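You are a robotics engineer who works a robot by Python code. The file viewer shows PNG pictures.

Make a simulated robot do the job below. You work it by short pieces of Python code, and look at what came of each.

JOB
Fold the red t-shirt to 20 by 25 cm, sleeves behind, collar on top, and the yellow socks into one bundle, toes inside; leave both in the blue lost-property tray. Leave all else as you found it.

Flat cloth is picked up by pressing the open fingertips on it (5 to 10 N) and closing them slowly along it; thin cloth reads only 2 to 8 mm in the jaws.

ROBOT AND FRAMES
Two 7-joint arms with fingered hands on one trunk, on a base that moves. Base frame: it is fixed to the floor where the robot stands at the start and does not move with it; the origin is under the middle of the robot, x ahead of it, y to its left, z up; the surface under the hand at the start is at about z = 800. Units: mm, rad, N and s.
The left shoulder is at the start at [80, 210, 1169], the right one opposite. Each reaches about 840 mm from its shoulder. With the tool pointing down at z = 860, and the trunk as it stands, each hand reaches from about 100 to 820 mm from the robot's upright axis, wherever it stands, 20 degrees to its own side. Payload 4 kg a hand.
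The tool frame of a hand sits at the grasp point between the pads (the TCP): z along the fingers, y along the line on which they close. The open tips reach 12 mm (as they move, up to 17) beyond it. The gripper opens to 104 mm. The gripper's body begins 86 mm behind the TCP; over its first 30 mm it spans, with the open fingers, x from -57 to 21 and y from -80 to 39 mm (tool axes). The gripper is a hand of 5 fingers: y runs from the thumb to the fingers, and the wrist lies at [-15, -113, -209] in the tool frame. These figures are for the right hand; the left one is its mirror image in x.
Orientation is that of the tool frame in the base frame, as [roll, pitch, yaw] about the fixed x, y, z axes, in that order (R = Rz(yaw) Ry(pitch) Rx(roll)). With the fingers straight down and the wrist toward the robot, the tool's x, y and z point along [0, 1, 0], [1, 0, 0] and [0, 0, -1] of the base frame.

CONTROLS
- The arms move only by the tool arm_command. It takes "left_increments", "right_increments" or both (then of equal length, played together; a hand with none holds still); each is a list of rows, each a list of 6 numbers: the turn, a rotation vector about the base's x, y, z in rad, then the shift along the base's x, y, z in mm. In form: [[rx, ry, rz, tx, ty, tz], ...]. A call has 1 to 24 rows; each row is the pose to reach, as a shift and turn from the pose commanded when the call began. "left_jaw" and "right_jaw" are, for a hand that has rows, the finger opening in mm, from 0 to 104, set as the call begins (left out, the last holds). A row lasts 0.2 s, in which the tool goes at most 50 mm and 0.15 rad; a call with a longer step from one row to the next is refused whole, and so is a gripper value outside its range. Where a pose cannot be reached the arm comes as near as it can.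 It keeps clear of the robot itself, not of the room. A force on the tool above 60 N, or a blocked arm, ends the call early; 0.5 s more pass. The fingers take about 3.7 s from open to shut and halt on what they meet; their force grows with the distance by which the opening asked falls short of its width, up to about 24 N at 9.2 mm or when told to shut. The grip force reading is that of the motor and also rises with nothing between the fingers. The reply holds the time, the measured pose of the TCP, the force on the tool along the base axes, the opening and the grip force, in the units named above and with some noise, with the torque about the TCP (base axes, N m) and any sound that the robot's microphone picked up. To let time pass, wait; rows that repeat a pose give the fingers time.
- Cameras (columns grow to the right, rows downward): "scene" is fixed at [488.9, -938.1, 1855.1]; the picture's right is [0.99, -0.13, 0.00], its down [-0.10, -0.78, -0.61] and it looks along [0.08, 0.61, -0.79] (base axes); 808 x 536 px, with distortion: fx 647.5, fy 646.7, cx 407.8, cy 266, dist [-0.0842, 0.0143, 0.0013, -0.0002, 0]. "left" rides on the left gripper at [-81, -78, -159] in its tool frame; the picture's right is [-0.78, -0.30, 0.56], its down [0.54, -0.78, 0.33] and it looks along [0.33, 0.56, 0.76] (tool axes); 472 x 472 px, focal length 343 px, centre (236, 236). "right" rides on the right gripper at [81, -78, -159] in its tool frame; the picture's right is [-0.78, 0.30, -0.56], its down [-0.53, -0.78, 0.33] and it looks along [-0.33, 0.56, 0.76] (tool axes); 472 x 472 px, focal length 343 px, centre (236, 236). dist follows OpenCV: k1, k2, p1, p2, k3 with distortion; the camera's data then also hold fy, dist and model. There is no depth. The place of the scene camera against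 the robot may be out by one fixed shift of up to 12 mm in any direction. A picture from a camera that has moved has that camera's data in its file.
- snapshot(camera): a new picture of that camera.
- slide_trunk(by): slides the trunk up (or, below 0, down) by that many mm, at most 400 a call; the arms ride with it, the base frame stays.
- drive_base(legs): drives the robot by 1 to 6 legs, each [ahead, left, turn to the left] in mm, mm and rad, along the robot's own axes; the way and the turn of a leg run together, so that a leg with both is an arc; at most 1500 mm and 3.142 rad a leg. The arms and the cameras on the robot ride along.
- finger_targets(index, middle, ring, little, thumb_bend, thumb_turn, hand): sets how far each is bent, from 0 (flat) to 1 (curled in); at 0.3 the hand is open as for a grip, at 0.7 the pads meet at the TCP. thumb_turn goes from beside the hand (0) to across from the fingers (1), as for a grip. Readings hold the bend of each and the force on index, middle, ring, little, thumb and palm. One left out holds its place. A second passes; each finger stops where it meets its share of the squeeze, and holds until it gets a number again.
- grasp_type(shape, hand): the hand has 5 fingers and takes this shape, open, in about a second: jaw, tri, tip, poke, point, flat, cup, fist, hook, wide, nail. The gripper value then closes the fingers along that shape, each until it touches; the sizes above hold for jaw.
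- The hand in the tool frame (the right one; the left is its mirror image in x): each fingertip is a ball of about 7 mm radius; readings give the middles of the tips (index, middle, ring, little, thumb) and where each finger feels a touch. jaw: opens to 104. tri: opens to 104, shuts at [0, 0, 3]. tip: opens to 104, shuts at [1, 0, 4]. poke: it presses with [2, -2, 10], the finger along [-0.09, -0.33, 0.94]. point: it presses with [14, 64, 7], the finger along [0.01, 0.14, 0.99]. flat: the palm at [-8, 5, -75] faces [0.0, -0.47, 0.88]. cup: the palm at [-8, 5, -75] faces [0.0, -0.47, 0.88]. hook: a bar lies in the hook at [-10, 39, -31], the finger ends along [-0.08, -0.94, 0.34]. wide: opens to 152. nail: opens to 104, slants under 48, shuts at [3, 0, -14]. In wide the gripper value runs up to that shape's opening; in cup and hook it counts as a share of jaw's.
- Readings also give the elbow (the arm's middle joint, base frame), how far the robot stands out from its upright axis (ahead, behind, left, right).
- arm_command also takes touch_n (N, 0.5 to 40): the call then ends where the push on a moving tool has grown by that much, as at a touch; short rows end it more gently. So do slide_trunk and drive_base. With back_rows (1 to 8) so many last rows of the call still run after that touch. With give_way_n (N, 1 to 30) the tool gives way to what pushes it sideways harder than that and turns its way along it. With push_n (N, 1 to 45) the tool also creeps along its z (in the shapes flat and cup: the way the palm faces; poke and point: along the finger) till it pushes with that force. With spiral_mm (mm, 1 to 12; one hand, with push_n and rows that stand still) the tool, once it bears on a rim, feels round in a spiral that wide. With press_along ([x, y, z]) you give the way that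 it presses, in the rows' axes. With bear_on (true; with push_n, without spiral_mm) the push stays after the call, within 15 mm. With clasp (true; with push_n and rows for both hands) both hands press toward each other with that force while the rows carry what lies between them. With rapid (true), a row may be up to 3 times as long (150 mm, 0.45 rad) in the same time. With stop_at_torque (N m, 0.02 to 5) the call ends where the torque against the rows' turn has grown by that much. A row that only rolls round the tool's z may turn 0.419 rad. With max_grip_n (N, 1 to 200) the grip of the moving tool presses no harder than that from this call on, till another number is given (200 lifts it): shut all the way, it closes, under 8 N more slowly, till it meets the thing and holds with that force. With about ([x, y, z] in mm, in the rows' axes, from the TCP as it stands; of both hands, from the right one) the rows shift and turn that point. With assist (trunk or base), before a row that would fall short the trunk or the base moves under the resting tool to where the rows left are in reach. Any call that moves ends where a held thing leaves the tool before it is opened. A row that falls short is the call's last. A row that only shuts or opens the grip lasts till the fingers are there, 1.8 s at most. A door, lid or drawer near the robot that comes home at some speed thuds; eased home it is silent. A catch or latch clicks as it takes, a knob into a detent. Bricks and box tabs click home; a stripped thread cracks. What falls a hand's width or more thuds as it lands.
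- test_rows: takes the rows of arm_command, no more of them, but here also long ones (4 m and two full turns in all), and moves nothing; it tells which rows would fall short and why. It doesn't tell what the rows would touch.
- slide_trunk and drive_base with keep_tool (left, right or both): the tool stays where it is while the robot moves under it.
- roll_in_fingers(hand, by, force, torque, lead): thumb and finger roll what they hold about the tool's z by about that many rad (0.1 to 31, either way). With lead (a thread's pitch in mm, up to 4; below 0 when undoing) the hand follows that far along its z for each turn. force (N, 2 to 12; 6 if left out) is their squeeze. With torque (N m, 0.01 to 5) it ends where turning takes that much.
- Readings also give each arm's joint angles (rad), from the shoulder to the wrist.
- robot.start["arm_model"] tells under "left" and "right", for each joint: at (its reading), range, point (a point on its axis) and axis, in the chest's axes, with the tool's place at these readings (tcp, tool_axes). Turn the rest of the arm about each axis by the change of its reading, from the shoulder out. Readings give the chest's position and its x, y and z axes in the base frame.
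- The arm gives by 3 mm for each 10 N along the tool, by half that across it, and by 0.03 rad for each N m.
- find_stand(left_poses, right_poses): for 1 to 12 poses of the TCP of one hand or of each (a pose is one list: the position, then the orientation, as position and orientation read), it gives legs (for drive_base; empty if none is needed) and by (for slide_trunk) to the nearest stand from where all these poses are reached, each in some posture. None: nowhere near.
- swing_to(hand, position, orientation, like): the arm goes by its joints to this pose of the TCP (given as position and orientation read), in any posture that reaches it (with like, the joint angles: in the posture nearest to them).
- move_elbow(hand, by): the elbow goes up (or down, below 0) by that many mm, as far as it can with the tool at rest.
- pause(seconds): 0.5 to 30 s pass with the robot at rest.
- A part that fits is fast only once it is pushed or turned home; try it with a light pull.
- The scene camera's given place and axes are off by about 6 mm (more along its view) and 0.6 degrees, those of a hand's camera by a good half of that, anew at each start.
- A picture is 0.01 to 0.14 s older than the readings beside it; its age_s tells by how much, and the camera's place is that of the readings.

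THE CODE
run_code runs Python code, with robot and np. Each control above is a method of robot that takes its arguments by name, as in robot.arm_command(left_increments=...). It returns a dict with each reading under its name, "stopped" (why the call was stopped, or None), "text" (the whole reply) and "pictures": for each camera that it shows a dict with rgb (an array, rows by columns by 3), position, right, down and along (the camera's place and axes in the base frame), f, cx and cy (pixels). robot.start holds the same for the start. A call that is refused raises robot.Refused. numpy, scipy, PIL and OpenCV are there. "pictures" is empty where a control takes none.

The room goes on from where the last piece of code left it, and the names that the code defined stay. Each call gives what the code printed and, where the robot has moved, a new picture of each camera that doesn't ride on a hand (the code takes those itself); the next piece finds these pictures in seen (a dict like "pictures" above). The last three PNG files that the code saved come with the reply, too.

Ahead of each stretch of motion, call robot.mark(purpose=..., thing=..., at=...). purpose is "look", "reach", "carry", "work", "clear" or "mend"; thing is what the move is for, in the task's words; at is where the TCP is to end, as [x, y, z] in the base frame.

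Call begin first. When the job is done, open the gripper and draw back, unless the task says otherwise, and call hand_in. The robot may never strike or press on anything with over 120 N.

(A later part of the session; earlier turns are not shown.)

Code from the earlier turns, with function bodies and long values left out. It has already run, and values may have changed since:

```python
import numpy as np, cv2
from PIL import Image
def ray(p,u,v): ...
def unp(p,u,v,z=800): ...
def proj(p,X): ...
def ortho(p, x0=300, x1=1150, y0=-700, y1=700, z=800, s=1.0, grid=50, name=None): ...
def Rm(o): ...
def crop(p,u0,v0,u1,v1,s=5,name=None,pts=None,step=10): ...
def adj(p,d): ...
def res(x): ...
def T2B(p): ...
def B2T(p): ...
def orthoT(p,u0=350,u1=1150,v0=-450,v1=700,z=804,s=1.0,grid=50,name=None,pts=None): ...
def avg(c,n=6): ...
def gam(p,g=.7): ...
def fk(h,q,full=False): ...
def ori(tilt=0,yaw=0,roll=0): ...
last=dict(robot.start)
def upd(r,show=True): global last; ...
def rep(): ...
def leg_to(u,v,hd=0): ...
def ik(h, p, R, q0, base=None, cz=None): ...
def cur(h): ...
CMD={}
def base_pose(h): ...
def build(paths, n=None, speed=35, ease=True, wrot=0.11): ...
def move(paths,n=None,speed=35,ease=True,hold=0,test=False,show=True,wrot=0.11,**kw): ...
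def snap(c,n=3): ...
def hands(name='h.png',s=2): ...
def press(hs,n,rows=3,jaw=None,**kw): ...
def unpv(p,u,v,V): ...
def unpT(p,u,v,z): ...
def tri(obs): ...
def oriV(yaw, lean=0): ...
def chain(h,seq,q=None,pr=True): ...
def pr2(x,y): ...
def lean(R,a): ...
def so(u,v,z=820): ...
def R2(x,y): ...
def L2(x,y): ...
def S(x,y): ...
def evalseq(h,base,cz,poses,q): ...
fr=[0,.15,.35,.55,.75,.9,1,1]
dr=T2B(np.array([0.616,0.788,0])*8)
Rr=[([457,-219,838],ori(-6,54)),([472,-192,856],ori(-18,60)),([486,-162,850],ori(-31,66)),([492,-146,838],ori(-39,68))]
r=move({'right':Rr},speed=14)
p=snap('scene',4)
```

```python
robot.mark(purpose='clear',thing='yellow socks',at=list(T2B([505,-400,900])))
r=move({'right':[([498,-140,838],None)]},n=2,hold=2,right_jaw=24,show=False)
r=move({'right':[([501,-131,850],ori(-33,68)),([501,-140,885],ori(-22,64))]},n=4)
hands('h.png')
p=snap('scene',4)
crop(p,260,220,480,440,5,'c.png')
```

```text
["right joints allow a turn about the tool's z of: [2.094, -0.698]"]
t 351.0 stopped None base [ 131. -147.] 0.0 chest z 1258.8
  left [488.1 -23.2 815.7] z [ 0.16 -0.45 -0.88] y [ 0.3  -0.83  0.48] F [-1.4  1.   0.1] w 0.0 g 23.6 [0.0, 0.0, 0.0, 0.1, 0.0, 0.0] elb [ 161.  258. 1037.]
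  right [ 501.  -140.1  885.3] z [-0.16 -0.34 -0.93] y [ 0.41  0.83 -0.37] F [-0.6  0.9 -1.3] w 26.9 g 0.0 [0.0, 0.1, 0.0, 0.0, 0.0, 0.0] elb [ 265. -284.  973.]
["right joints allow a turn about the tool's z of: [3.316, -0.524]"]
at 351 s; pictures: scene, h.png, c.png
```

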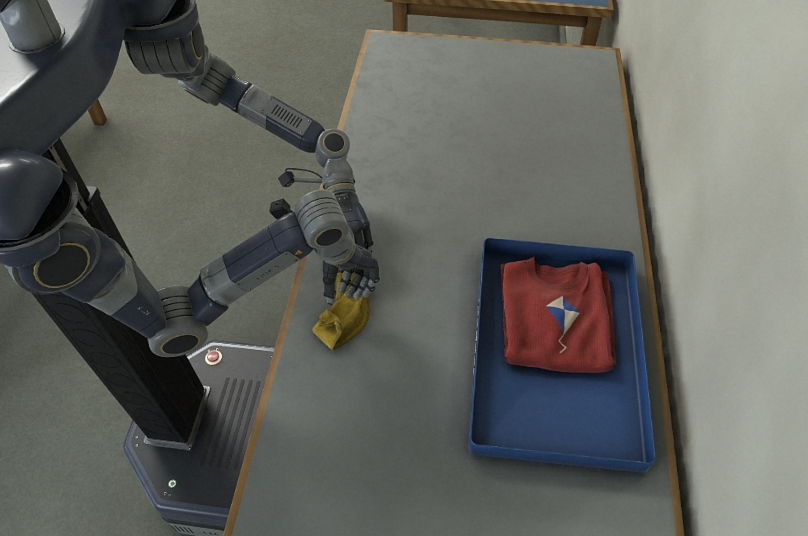

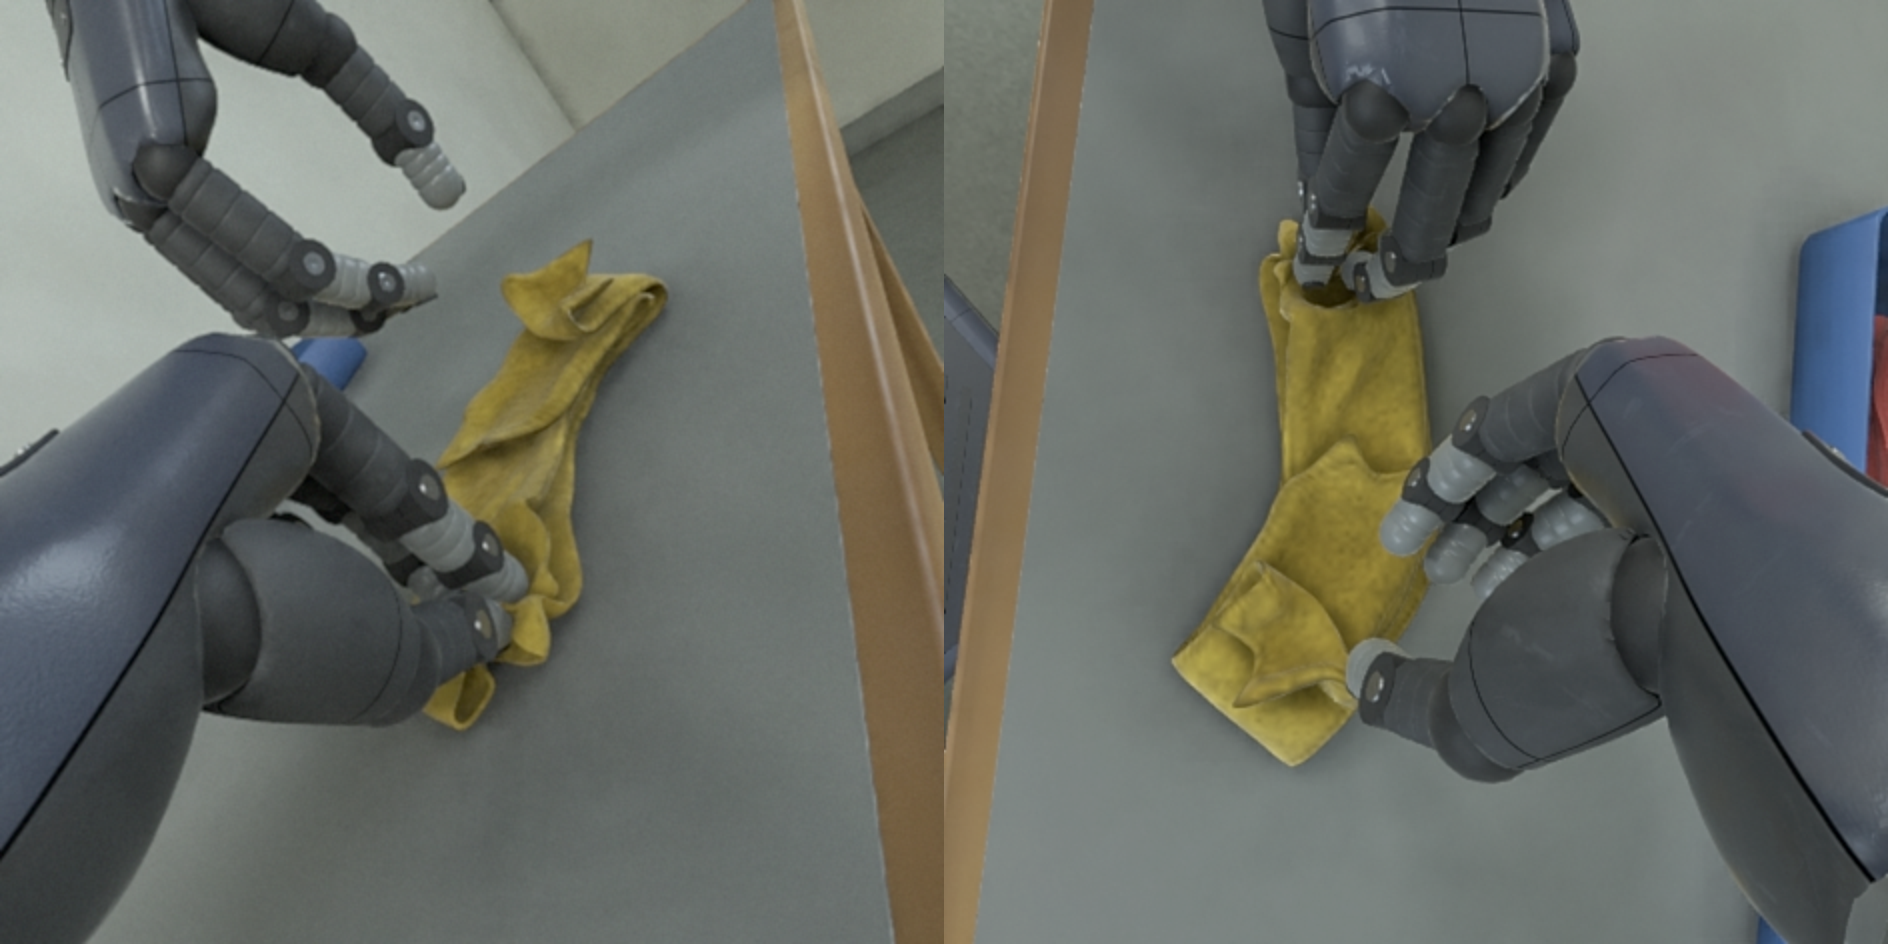

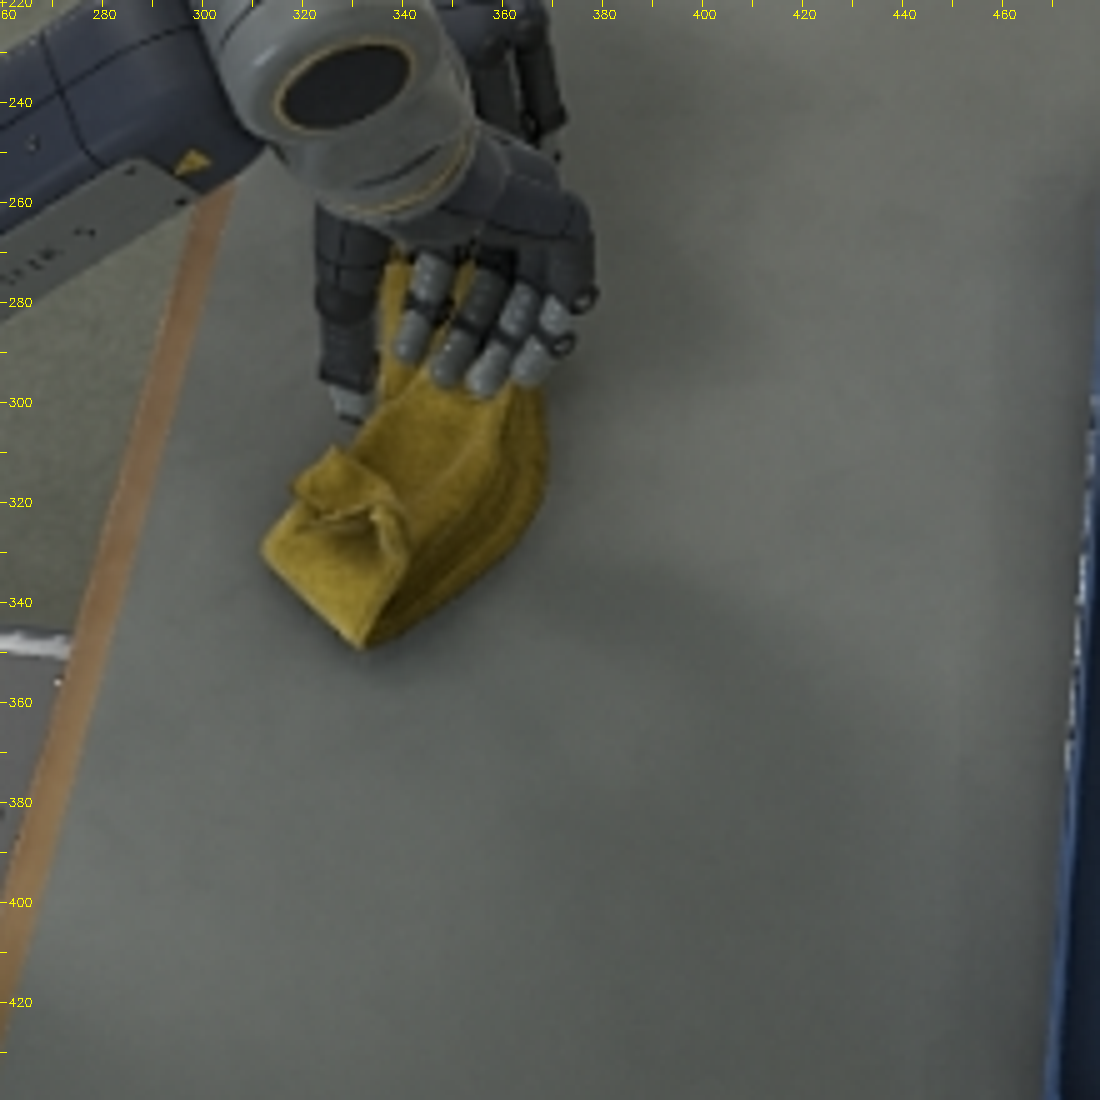

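```python
pr_=snap('right',4);pl_=snap('left',4);p=snap('scene',5)
def C(x,y): return (p,260+x/5-.4,220+y/5-.4)
for n,o in {'tip':[R2(1235,707),L2(591,240)],'near corner of curl':[R2(1259,563),L2(565,305),C(335,447)],'fold near':[R2(1172,661),C(262,548),L2(667,290)],'fold far':[R2(1293,766),C(362,648)],'toe1 tip':[R2(1345,442),L2(487,443)],'curl far':[R2(1352,700),L2(503,285)]}.items():
    X,e=tri(o);print(n,X.round(),np.round(e,1).tolist())
ims=[orthoT(q,420,580,-230,10,z=815,s=4,grid=20) for q in(pl_,pr_,p)]
Image.fromarray(np.hstack(ims)).save('o.png')
```

```text
tip [ 465. -183.  837.] [[-0.6, 0.2], [-0.4, 0.3]]
near corner of curl [ 471. -140.  832.] [[2.7, 3.8], [0.7, 3.1], [-1.2, -1.1]]
fold near [ 448. -175.  805.] [[0.6, -1.3], [-0.6, 0.4], [-1.0, -0.0]]
fold far [ 495. -213.  808.] [[0.7, -0.4], [-0.3, 0.1]]
toe1 tip [499. -91. 822.] [[3.1, -1.3], [3.2, -1.4]]
curl far [ 504. -179.  841.] [[2.7, -1.1], [1.9, -1.0]]
at 351 s; pictures: o.png
```

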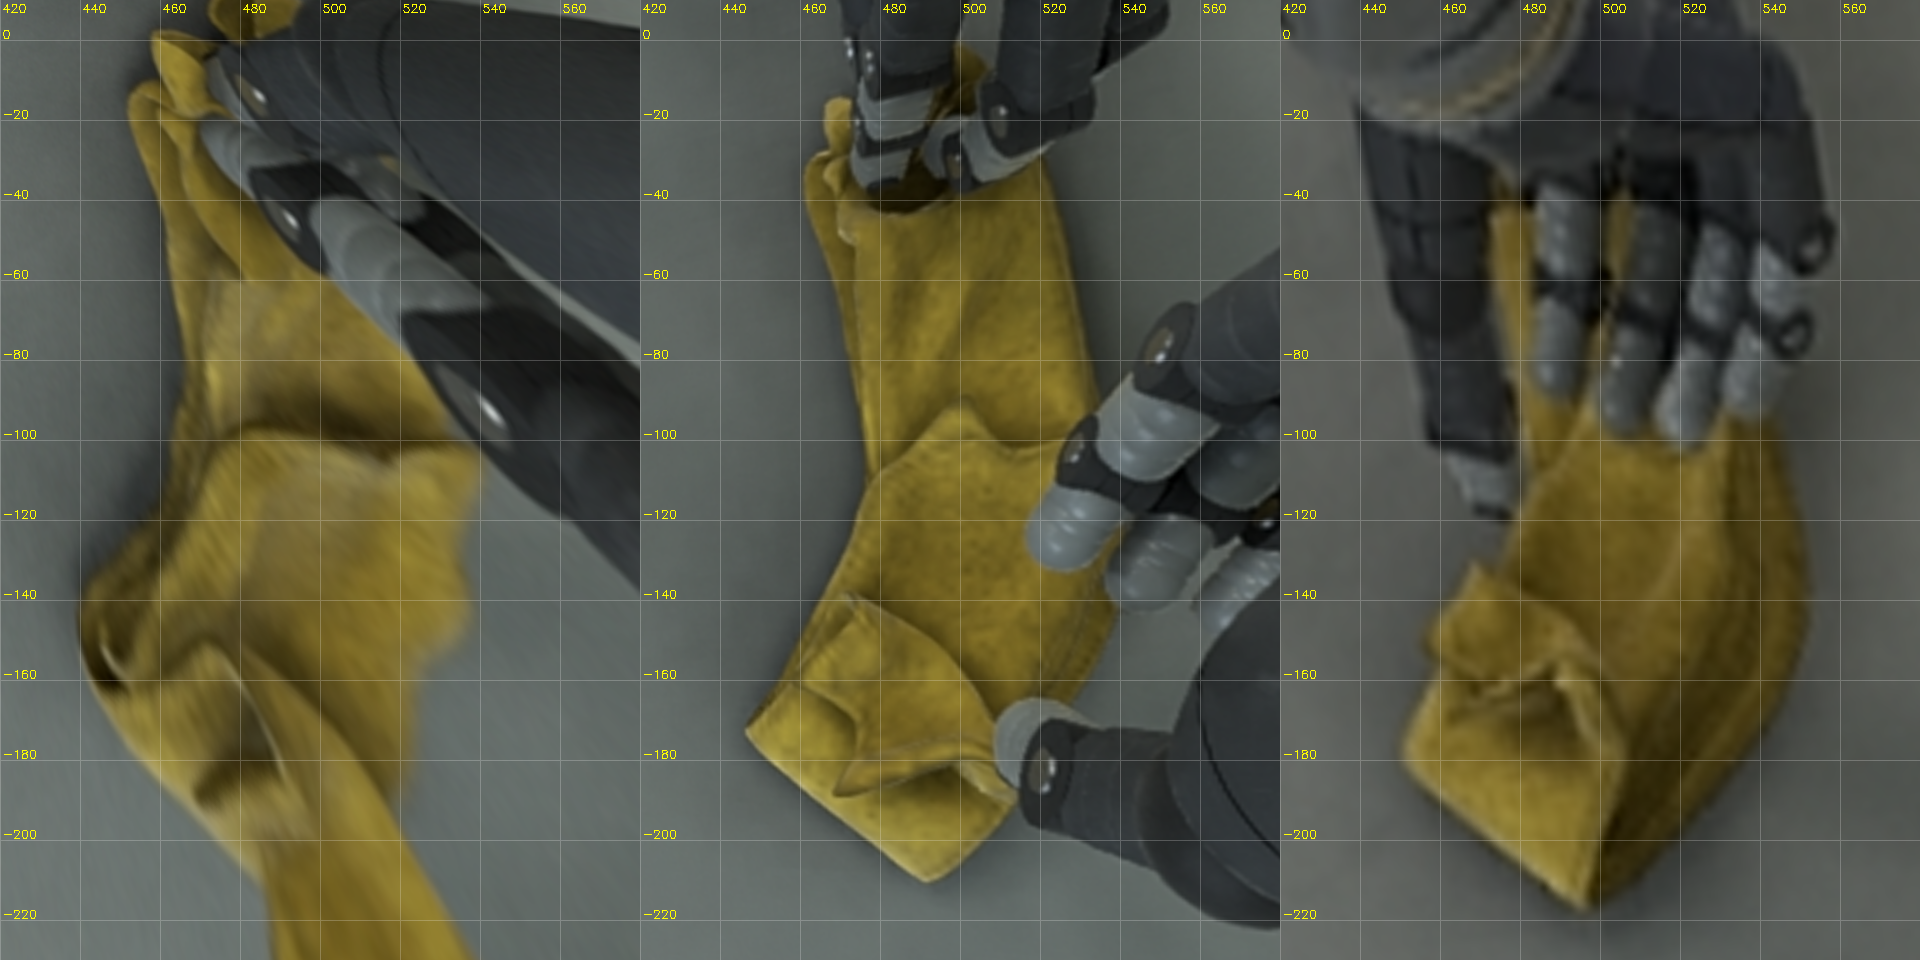

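```python
robot.mark(purpose='work',thing='yellow socks, second toe stroked flat',at=list(T2B([512,-122,830])))
Rr=[([470,-196,872],ori(-6,57)),([457,-216,848],ori(0,55)),([462,-207,835],ori(0,55)),([482,-175,833],ori(0,56)),([506,-133,829],ori(0,58)),([513,-120,834],ori(0,58)),([513,-124,875],ori(0,56))]
move({'right':Rr},speed=16,test=True)
r=move({'right':Rr},speed=16,right_jaw=13)
hands('h.png')
p=snap('scene',4)
crop(p,260,220,480,440,5,'c.png')
```

```text
19 rows: every row is in reach
right fingertips at the last pose, as now bent (base frame): [[476.0, -232.0, 872.0], [487.0, -246.0, 871.0], [498.0, -257.0, 875.0], [510.0, -268.0, 887.0], [450.0, -263.0, 872.0]]
t 355.2 stopped None base [ 131. -147.] 0.0 chest z 1259.0
  left [488.1 -23.2 815.7] z [ 0.16 -0.45 -0.88] y [ 0.3  -0.83  0.48] F [-1.8  1.7  1.2] w 0.0 g 23.9 [0.0, 0.1, 0.0, 0.0, 0.0, 0.0] elb [ 161.  258. 1037.]
  right [ 513.2 -124.   874.9] z [ 0. -0. -1.] y [0.56 0.83 0.  ] F [-0.  -0.2 -2. ] w 10.9 g 0.1 [0.1, 0.0, 0.0, 0.1, 0.0, 0.0] elb [ 214. -344.  959.]
["right joints allow a turn about the tool's z of: [3.84, -3.316]"]
at 355 s; pictures: scene, h.png, c.png
```

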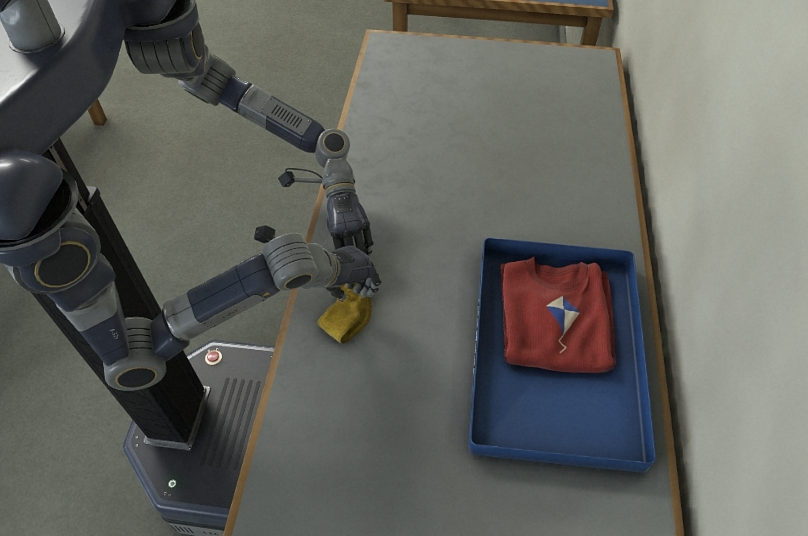

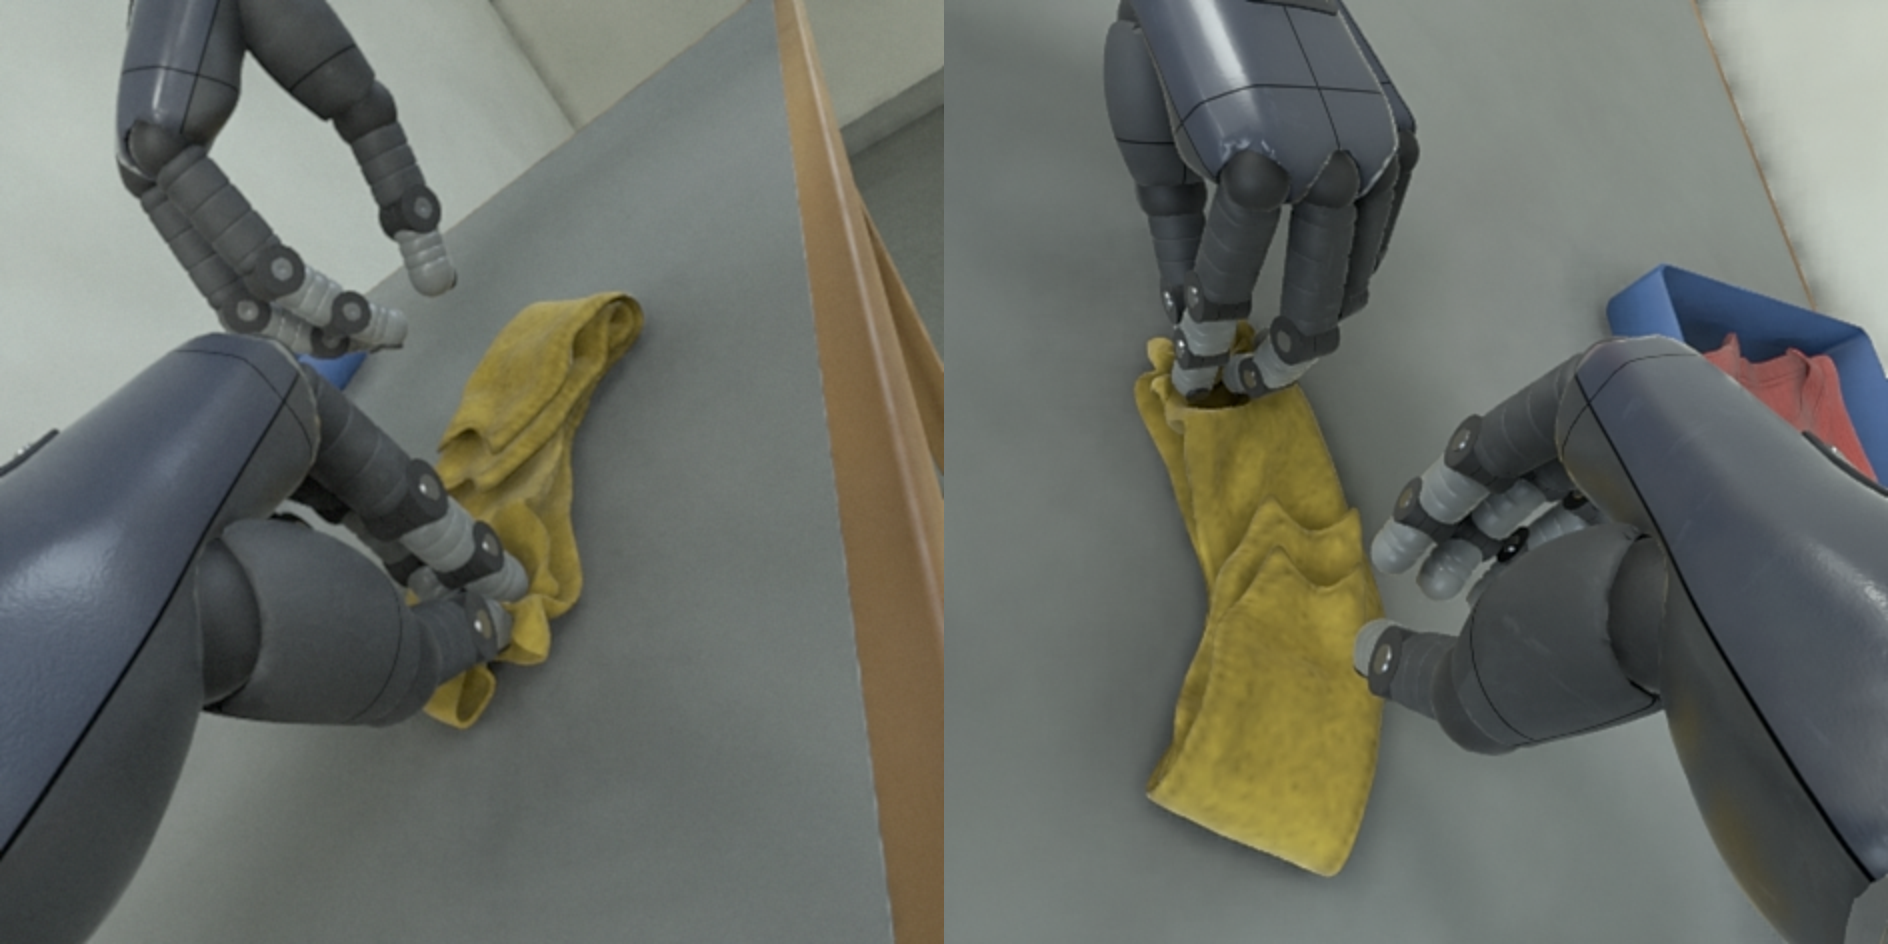

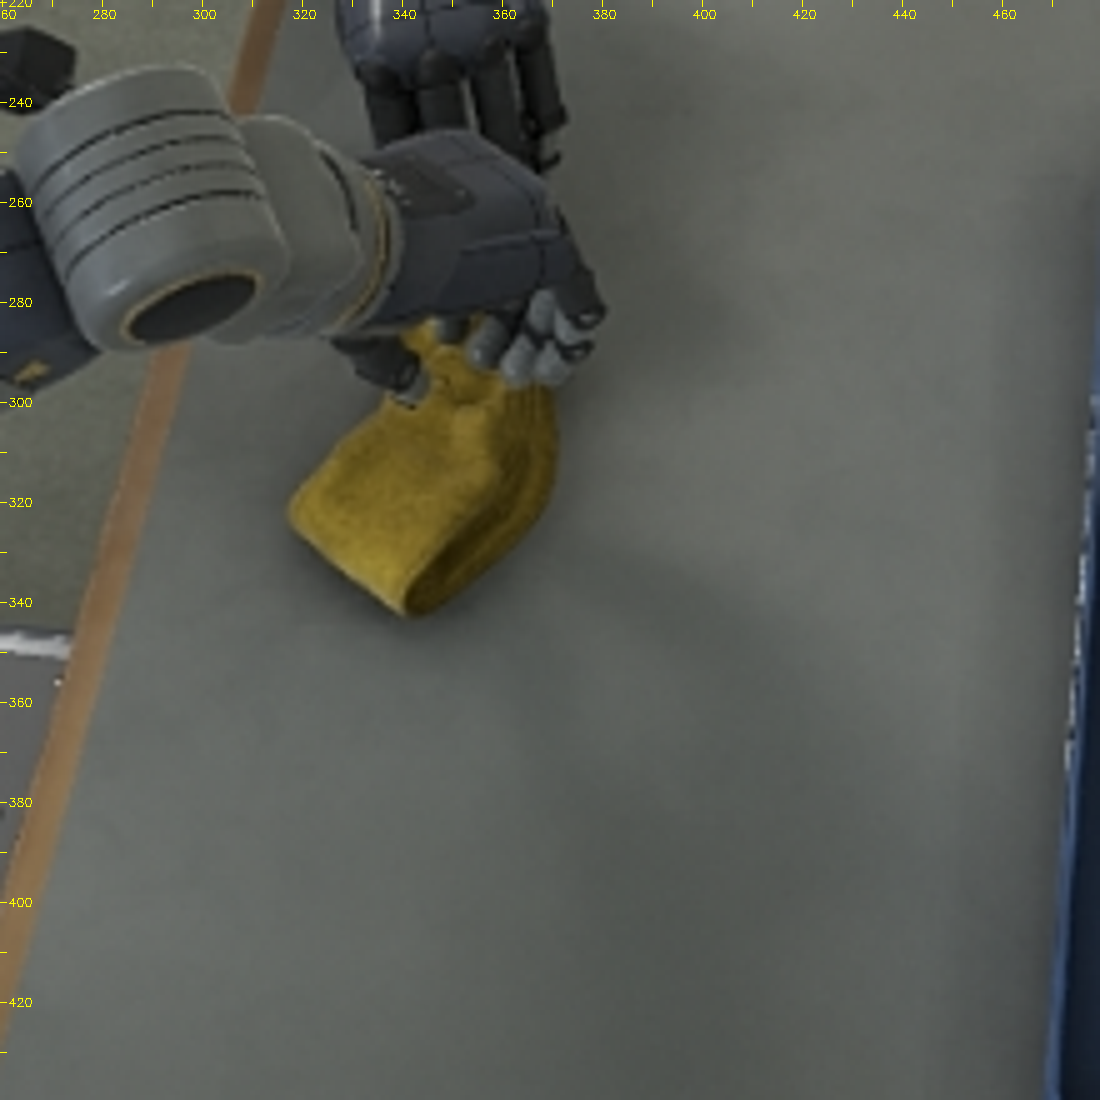

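```python
robot.mark(purpose='work',thing='yellow socks, cuffs folded over the toes',at=list(T2B([499,-127,840])))
Rr=[([520,-190,890],ori(0,50)),([532,-270,895],ori(0,40)),([538,-330,895],ori(0,30))]
L=[([489,-26,824],ori(26,-71)),([492,-42,846],ori(14,-76)),([497,-70,862],ori(-4,-84))]
move({'left':L,'right':Rr},speed=30,test=True)
r=move({'left':L,'right':Rr},speed=30,right_jaw=60)
hands('h.png')
p=snap('scene',4)
crop(p,260,220,480,440,5,'c.png')
```

```text
11 rows: every row is in reach
left fingertips at the last pose, as now bent (base frame): [[456.0, -195.0, 858.0], [473.0, -202.0, 856.0], [491.0, -196.0, 861.0], [505.0, -203.0, 874.0], [466.0, -189.0, 859.0]]
right fingertips at the last pose, as now bent (base frame): [[448.0, -446.0, 891.0], [454.0, -462.0, 891.0], [458.0, -478.0, 895.0], [464.0, -493.0, 907.0], [424.0, -459.0, 892.0]]
t 357.9 stopped None base [ 131. -147.] 0.0 chest z 1259.5
  left [497.3 -70.7 861.5] z [-0.01  0.06 -1.  ] y [ 0.11 -0.99 -0.06] F [-1.6  2.5 -0.3] w 0.0 g 24.0 [0.0, 0.0, 0.0, 0.1, 0.0, 0.0] elb [ 352.  288. 1124.]
  right [ 538.2 -331.   894.5] z [ 0.  0. -1.] y [0.87 0.5  0.  ] F [-0.3  1.  -0.9] w 60.8 g 0.1 [0.1, 0.1, 0.1, 0.0, 0.1, 0.0] elb [ 185. -361.  960.]
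["left joints allow a turn about the tool's z of: [2.967, -3.665]", "right joints allow a turn about the tool's z of: [4.189, -0.873]"]
at 358 s; pictures: scene, h.png, c.png
```

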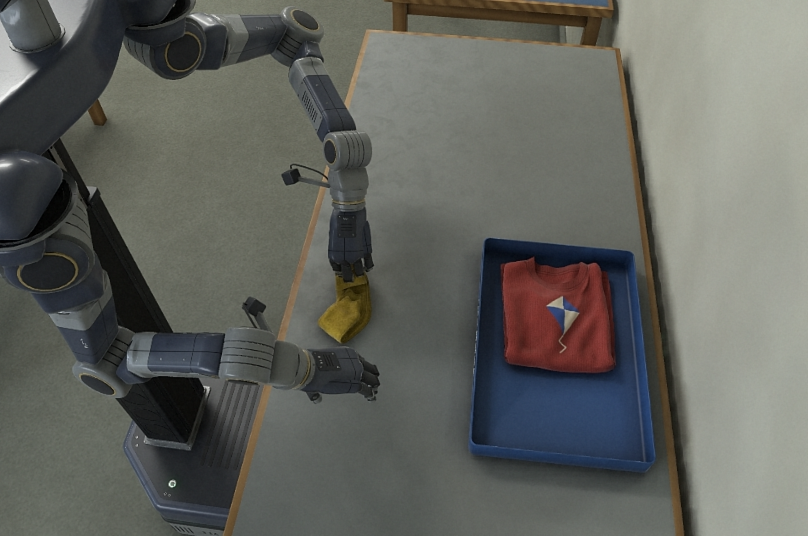

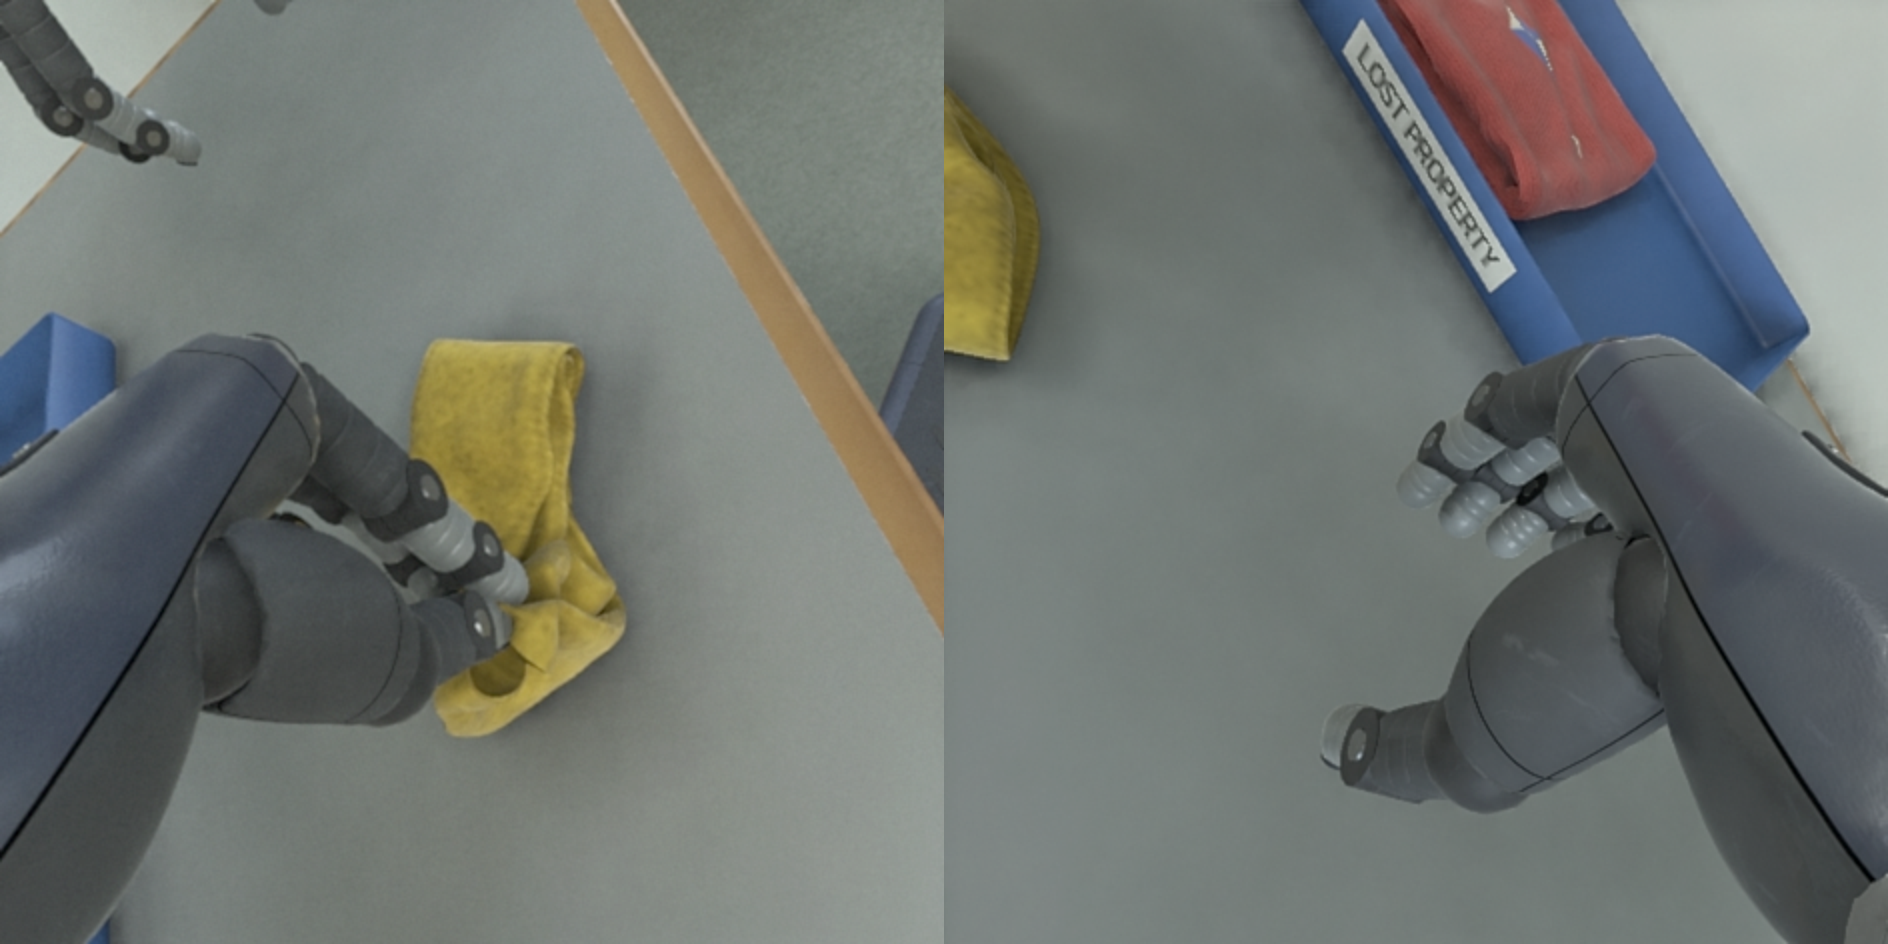

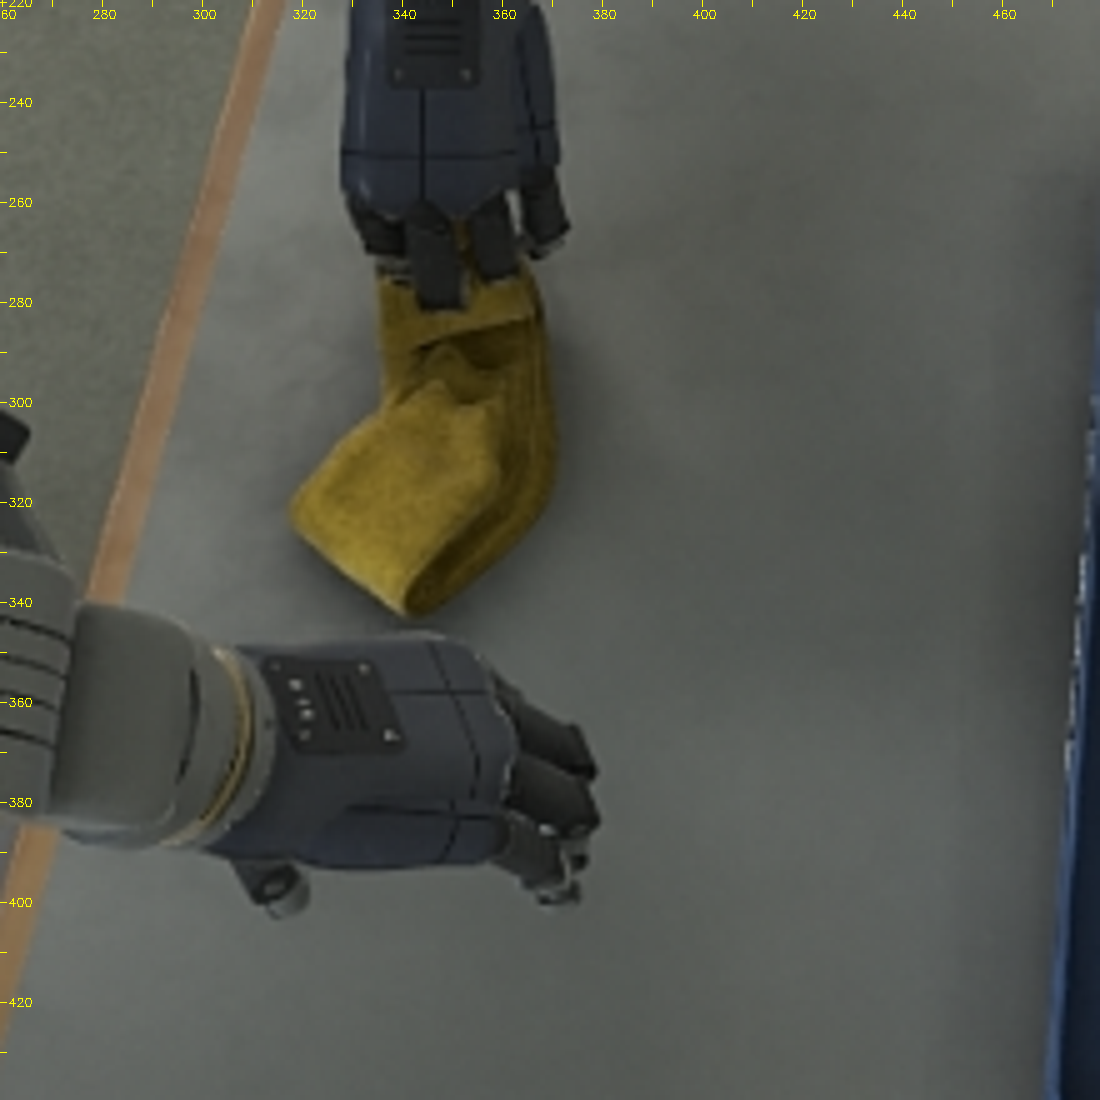

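```python
L=[([501,-108,860],ori(-22,-93)),([500,-138,844],ori(-38,-100))]
move({'left':L},speed=14,test=True)
r=move({'left':L},speed=14)
pl_=snap('left',3);p=snap('scene',4)
hands('h.png')
ims=[orthoT(q,420,600,-230,10,z=815,s=4,grid=20) for q in(pl_,p)]
Image.fromarray(np.hstack(ims)).save('o.png')
```

```text
8 rows: every row is in reach
left fingertips at the last pose, as now bent (base frame): [[443.0, -257.0, 839.0], [458.0, -267.0, 836.0], [475.0, -270.0, 844.0], [485.0, -286.0, 852.0], [453.0, -256.0, 844.0]]
t 360.5 stopped None base [ 131. -147.] 0.0 chest z 1259.4
  left [ 499.7 -138.8  843.3] z [ 0.1   0.6  -0.79] y [-0.13 -0.78 -0.61] F [-0.6  1.8  0.8] w 0.0 g 24.3 [0.1, 0.0, 0.0, 0.0, 0.0, 0.0] elb [ 489.  111. 1160.]
  right [ 538.2 -331.4  894.3] z [ 0.  0. -1.] y [0.87 0.5  0.  ] F [-0.3  1.  -1. ] w 60.8 g 0.1 [0.0, 0.0, 0.0, 0.0, 0.1, 0.1] elb [ 184. -361.  960.]
["left joints allow a turn about the tool's z of: [1.396, -3.142]"]
at 360 s; pictures: scene, h.png, o.png
```

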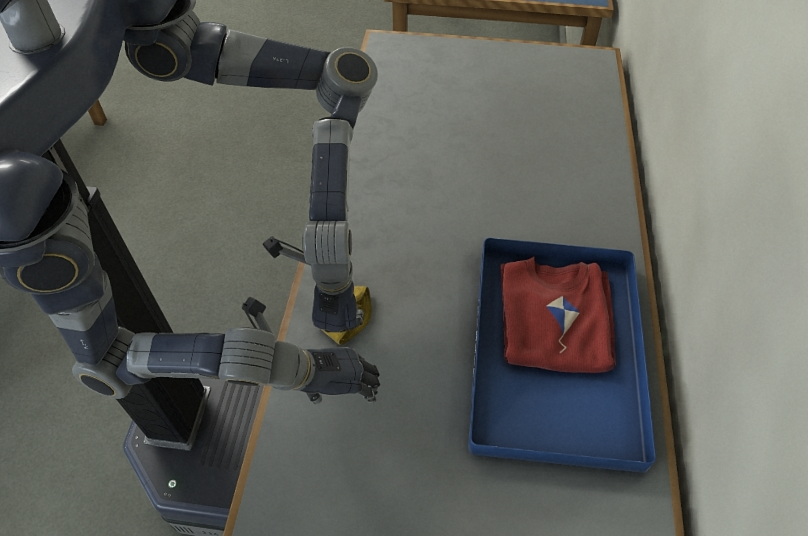

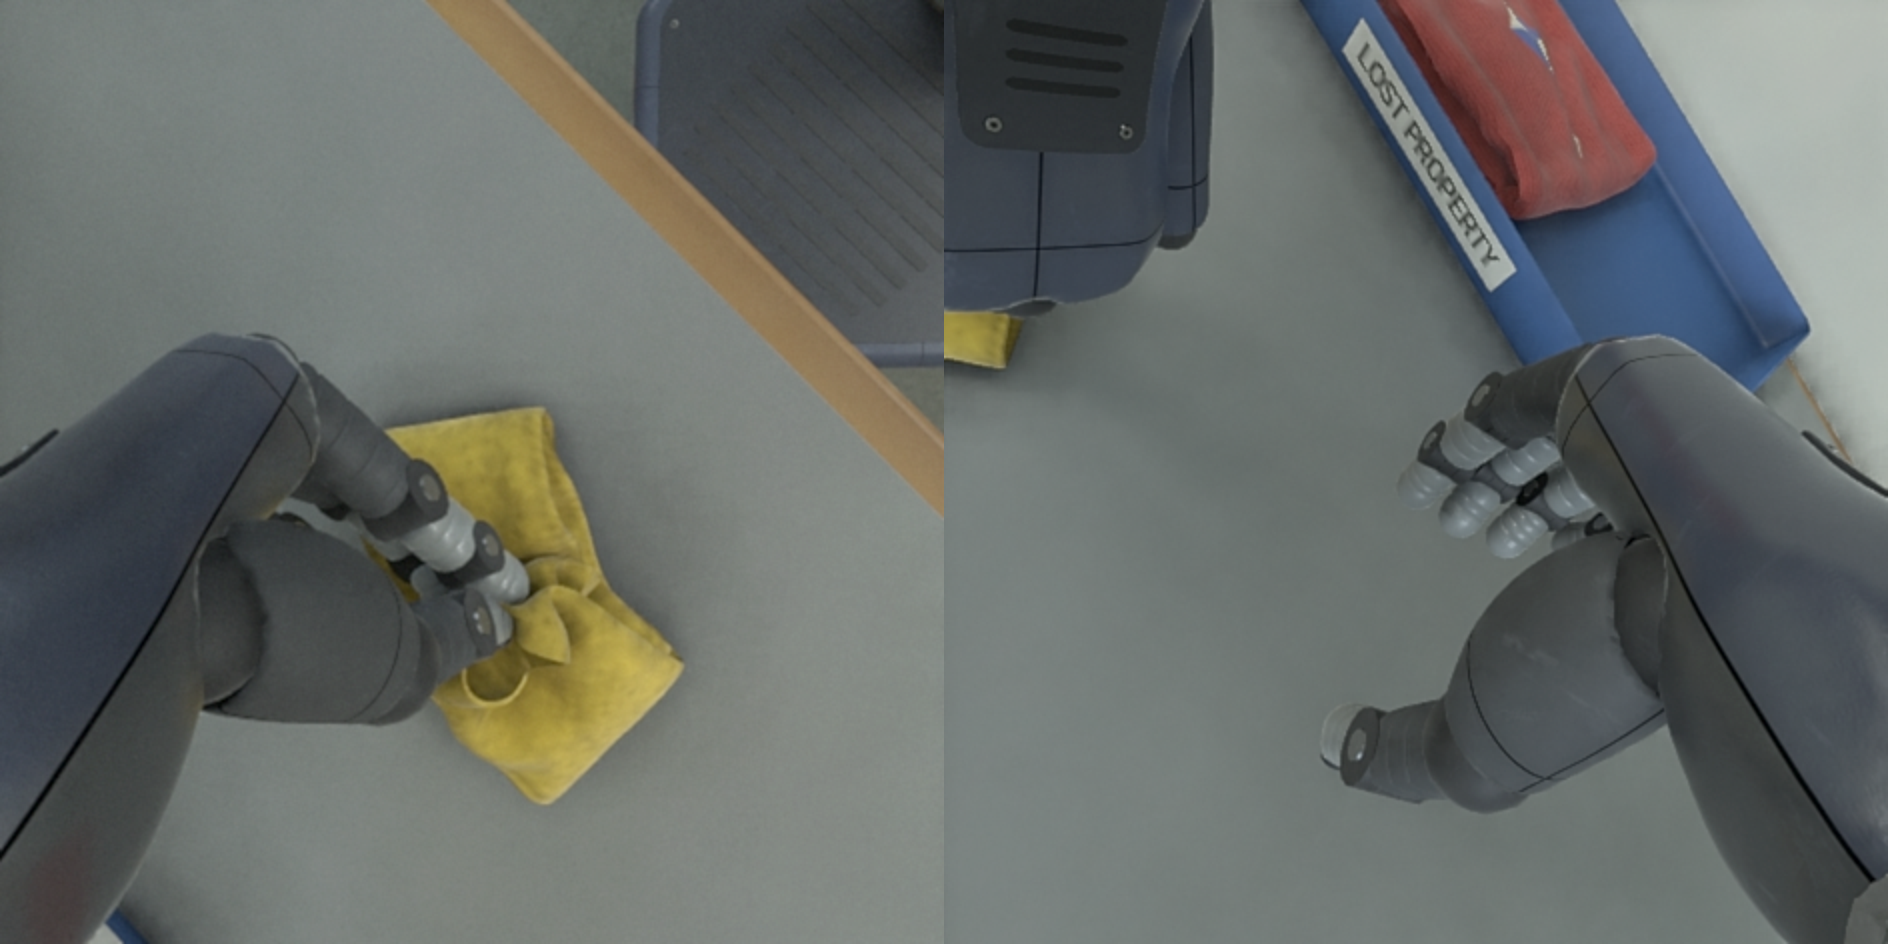

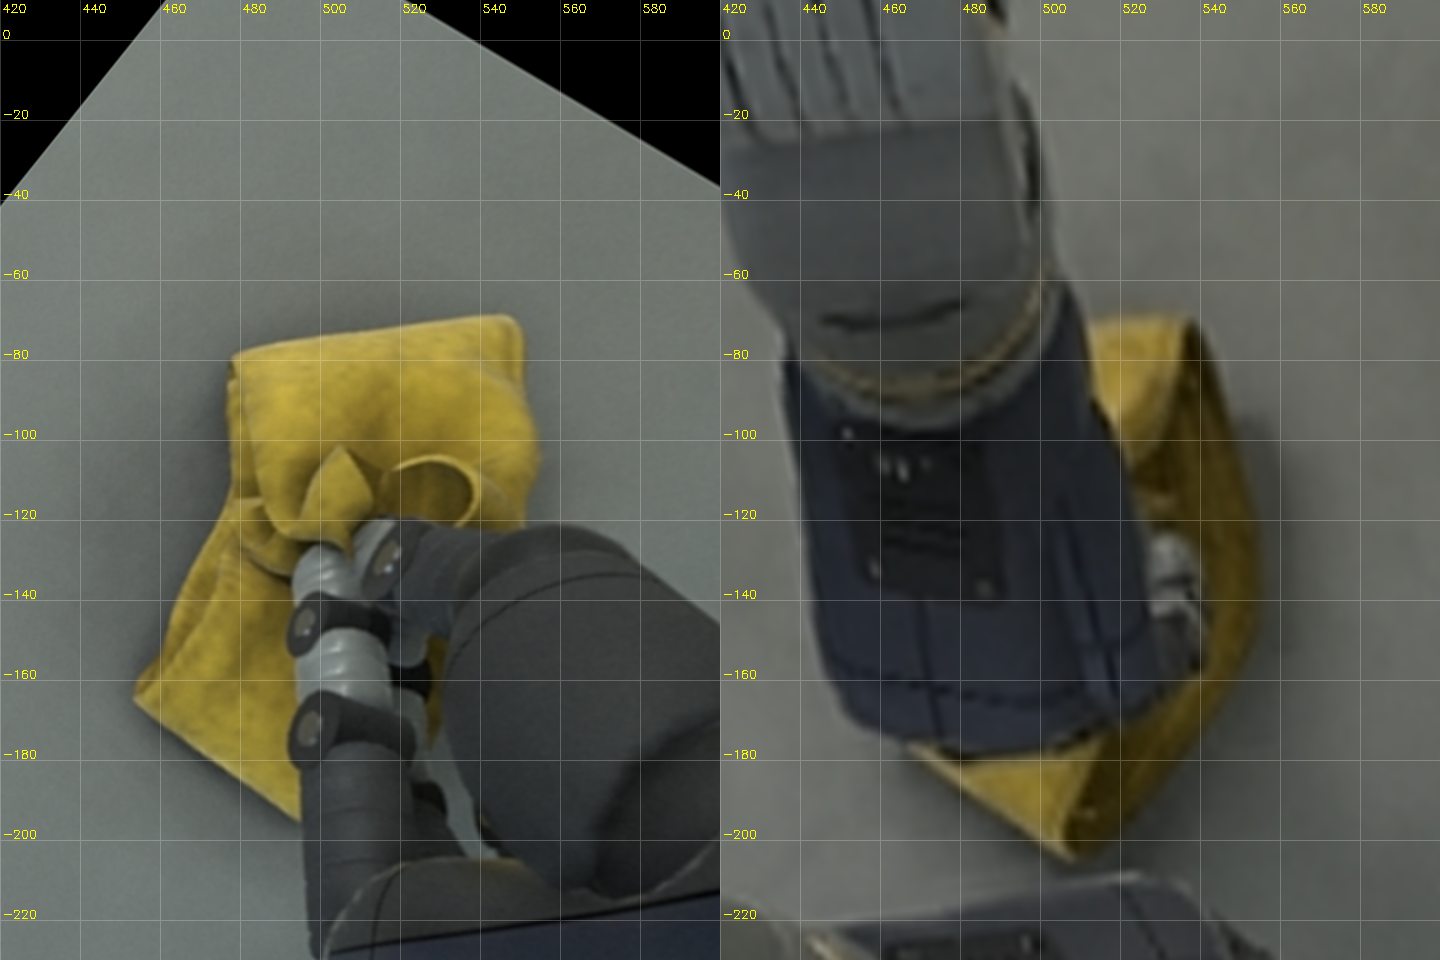

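```python
L=[([492,-157,843],ori(-42,-109))]
move({'left':L},n=4,test=True)
r=move({'left':L},n=4)
pl_=snap('left',3);p=snap('scene',4)
ims=[orthoT(q,420,600,-230,10,z=815,s=4,grid=20) for q in(pl_,p)]
Image.fromarray(np.hstack(ims)).save('o.png')
```

```text
4 rows: every row is in reach
left fingertips at the last pose, as now bent (base frame): [[431.0, -272.0, 838.0], [444.0, -283.0, 834.0], [461.0, -291.0, 843.0], [467.0, -308.0, 850.0], [440.0, -273.0, 844.0]]
t 361.6 stopped None base [ 131. -147.] 0.0 chest z 1258.7
  left [ 492.4 -158.2  842.6] z [ 0.22  0.63 -0.74] y [-0.24 -0.7  -0.67] F [1.7 0.3 1. ] w 0.0 g 24.0 [0.0, 0.0, 0.0, 0.0, 0.0, 0.0] elb [ 495.   71. 1166.]
  right [ 538.2 -331.6  894.4] z [ 0.  0. -1.] y [0.87 0.5  0.  ] F [-0.4  0.5  0. ] w 60.8 g 0.0 [0.1, 0.1, 0.0, 0.0, 0.1, 0.1] elb [ 185. -360.  959.]
["left joints allow a turn about the tool's z of: [0.873, -2.967]"]
at 362 s; pictures: scene, o.png
```

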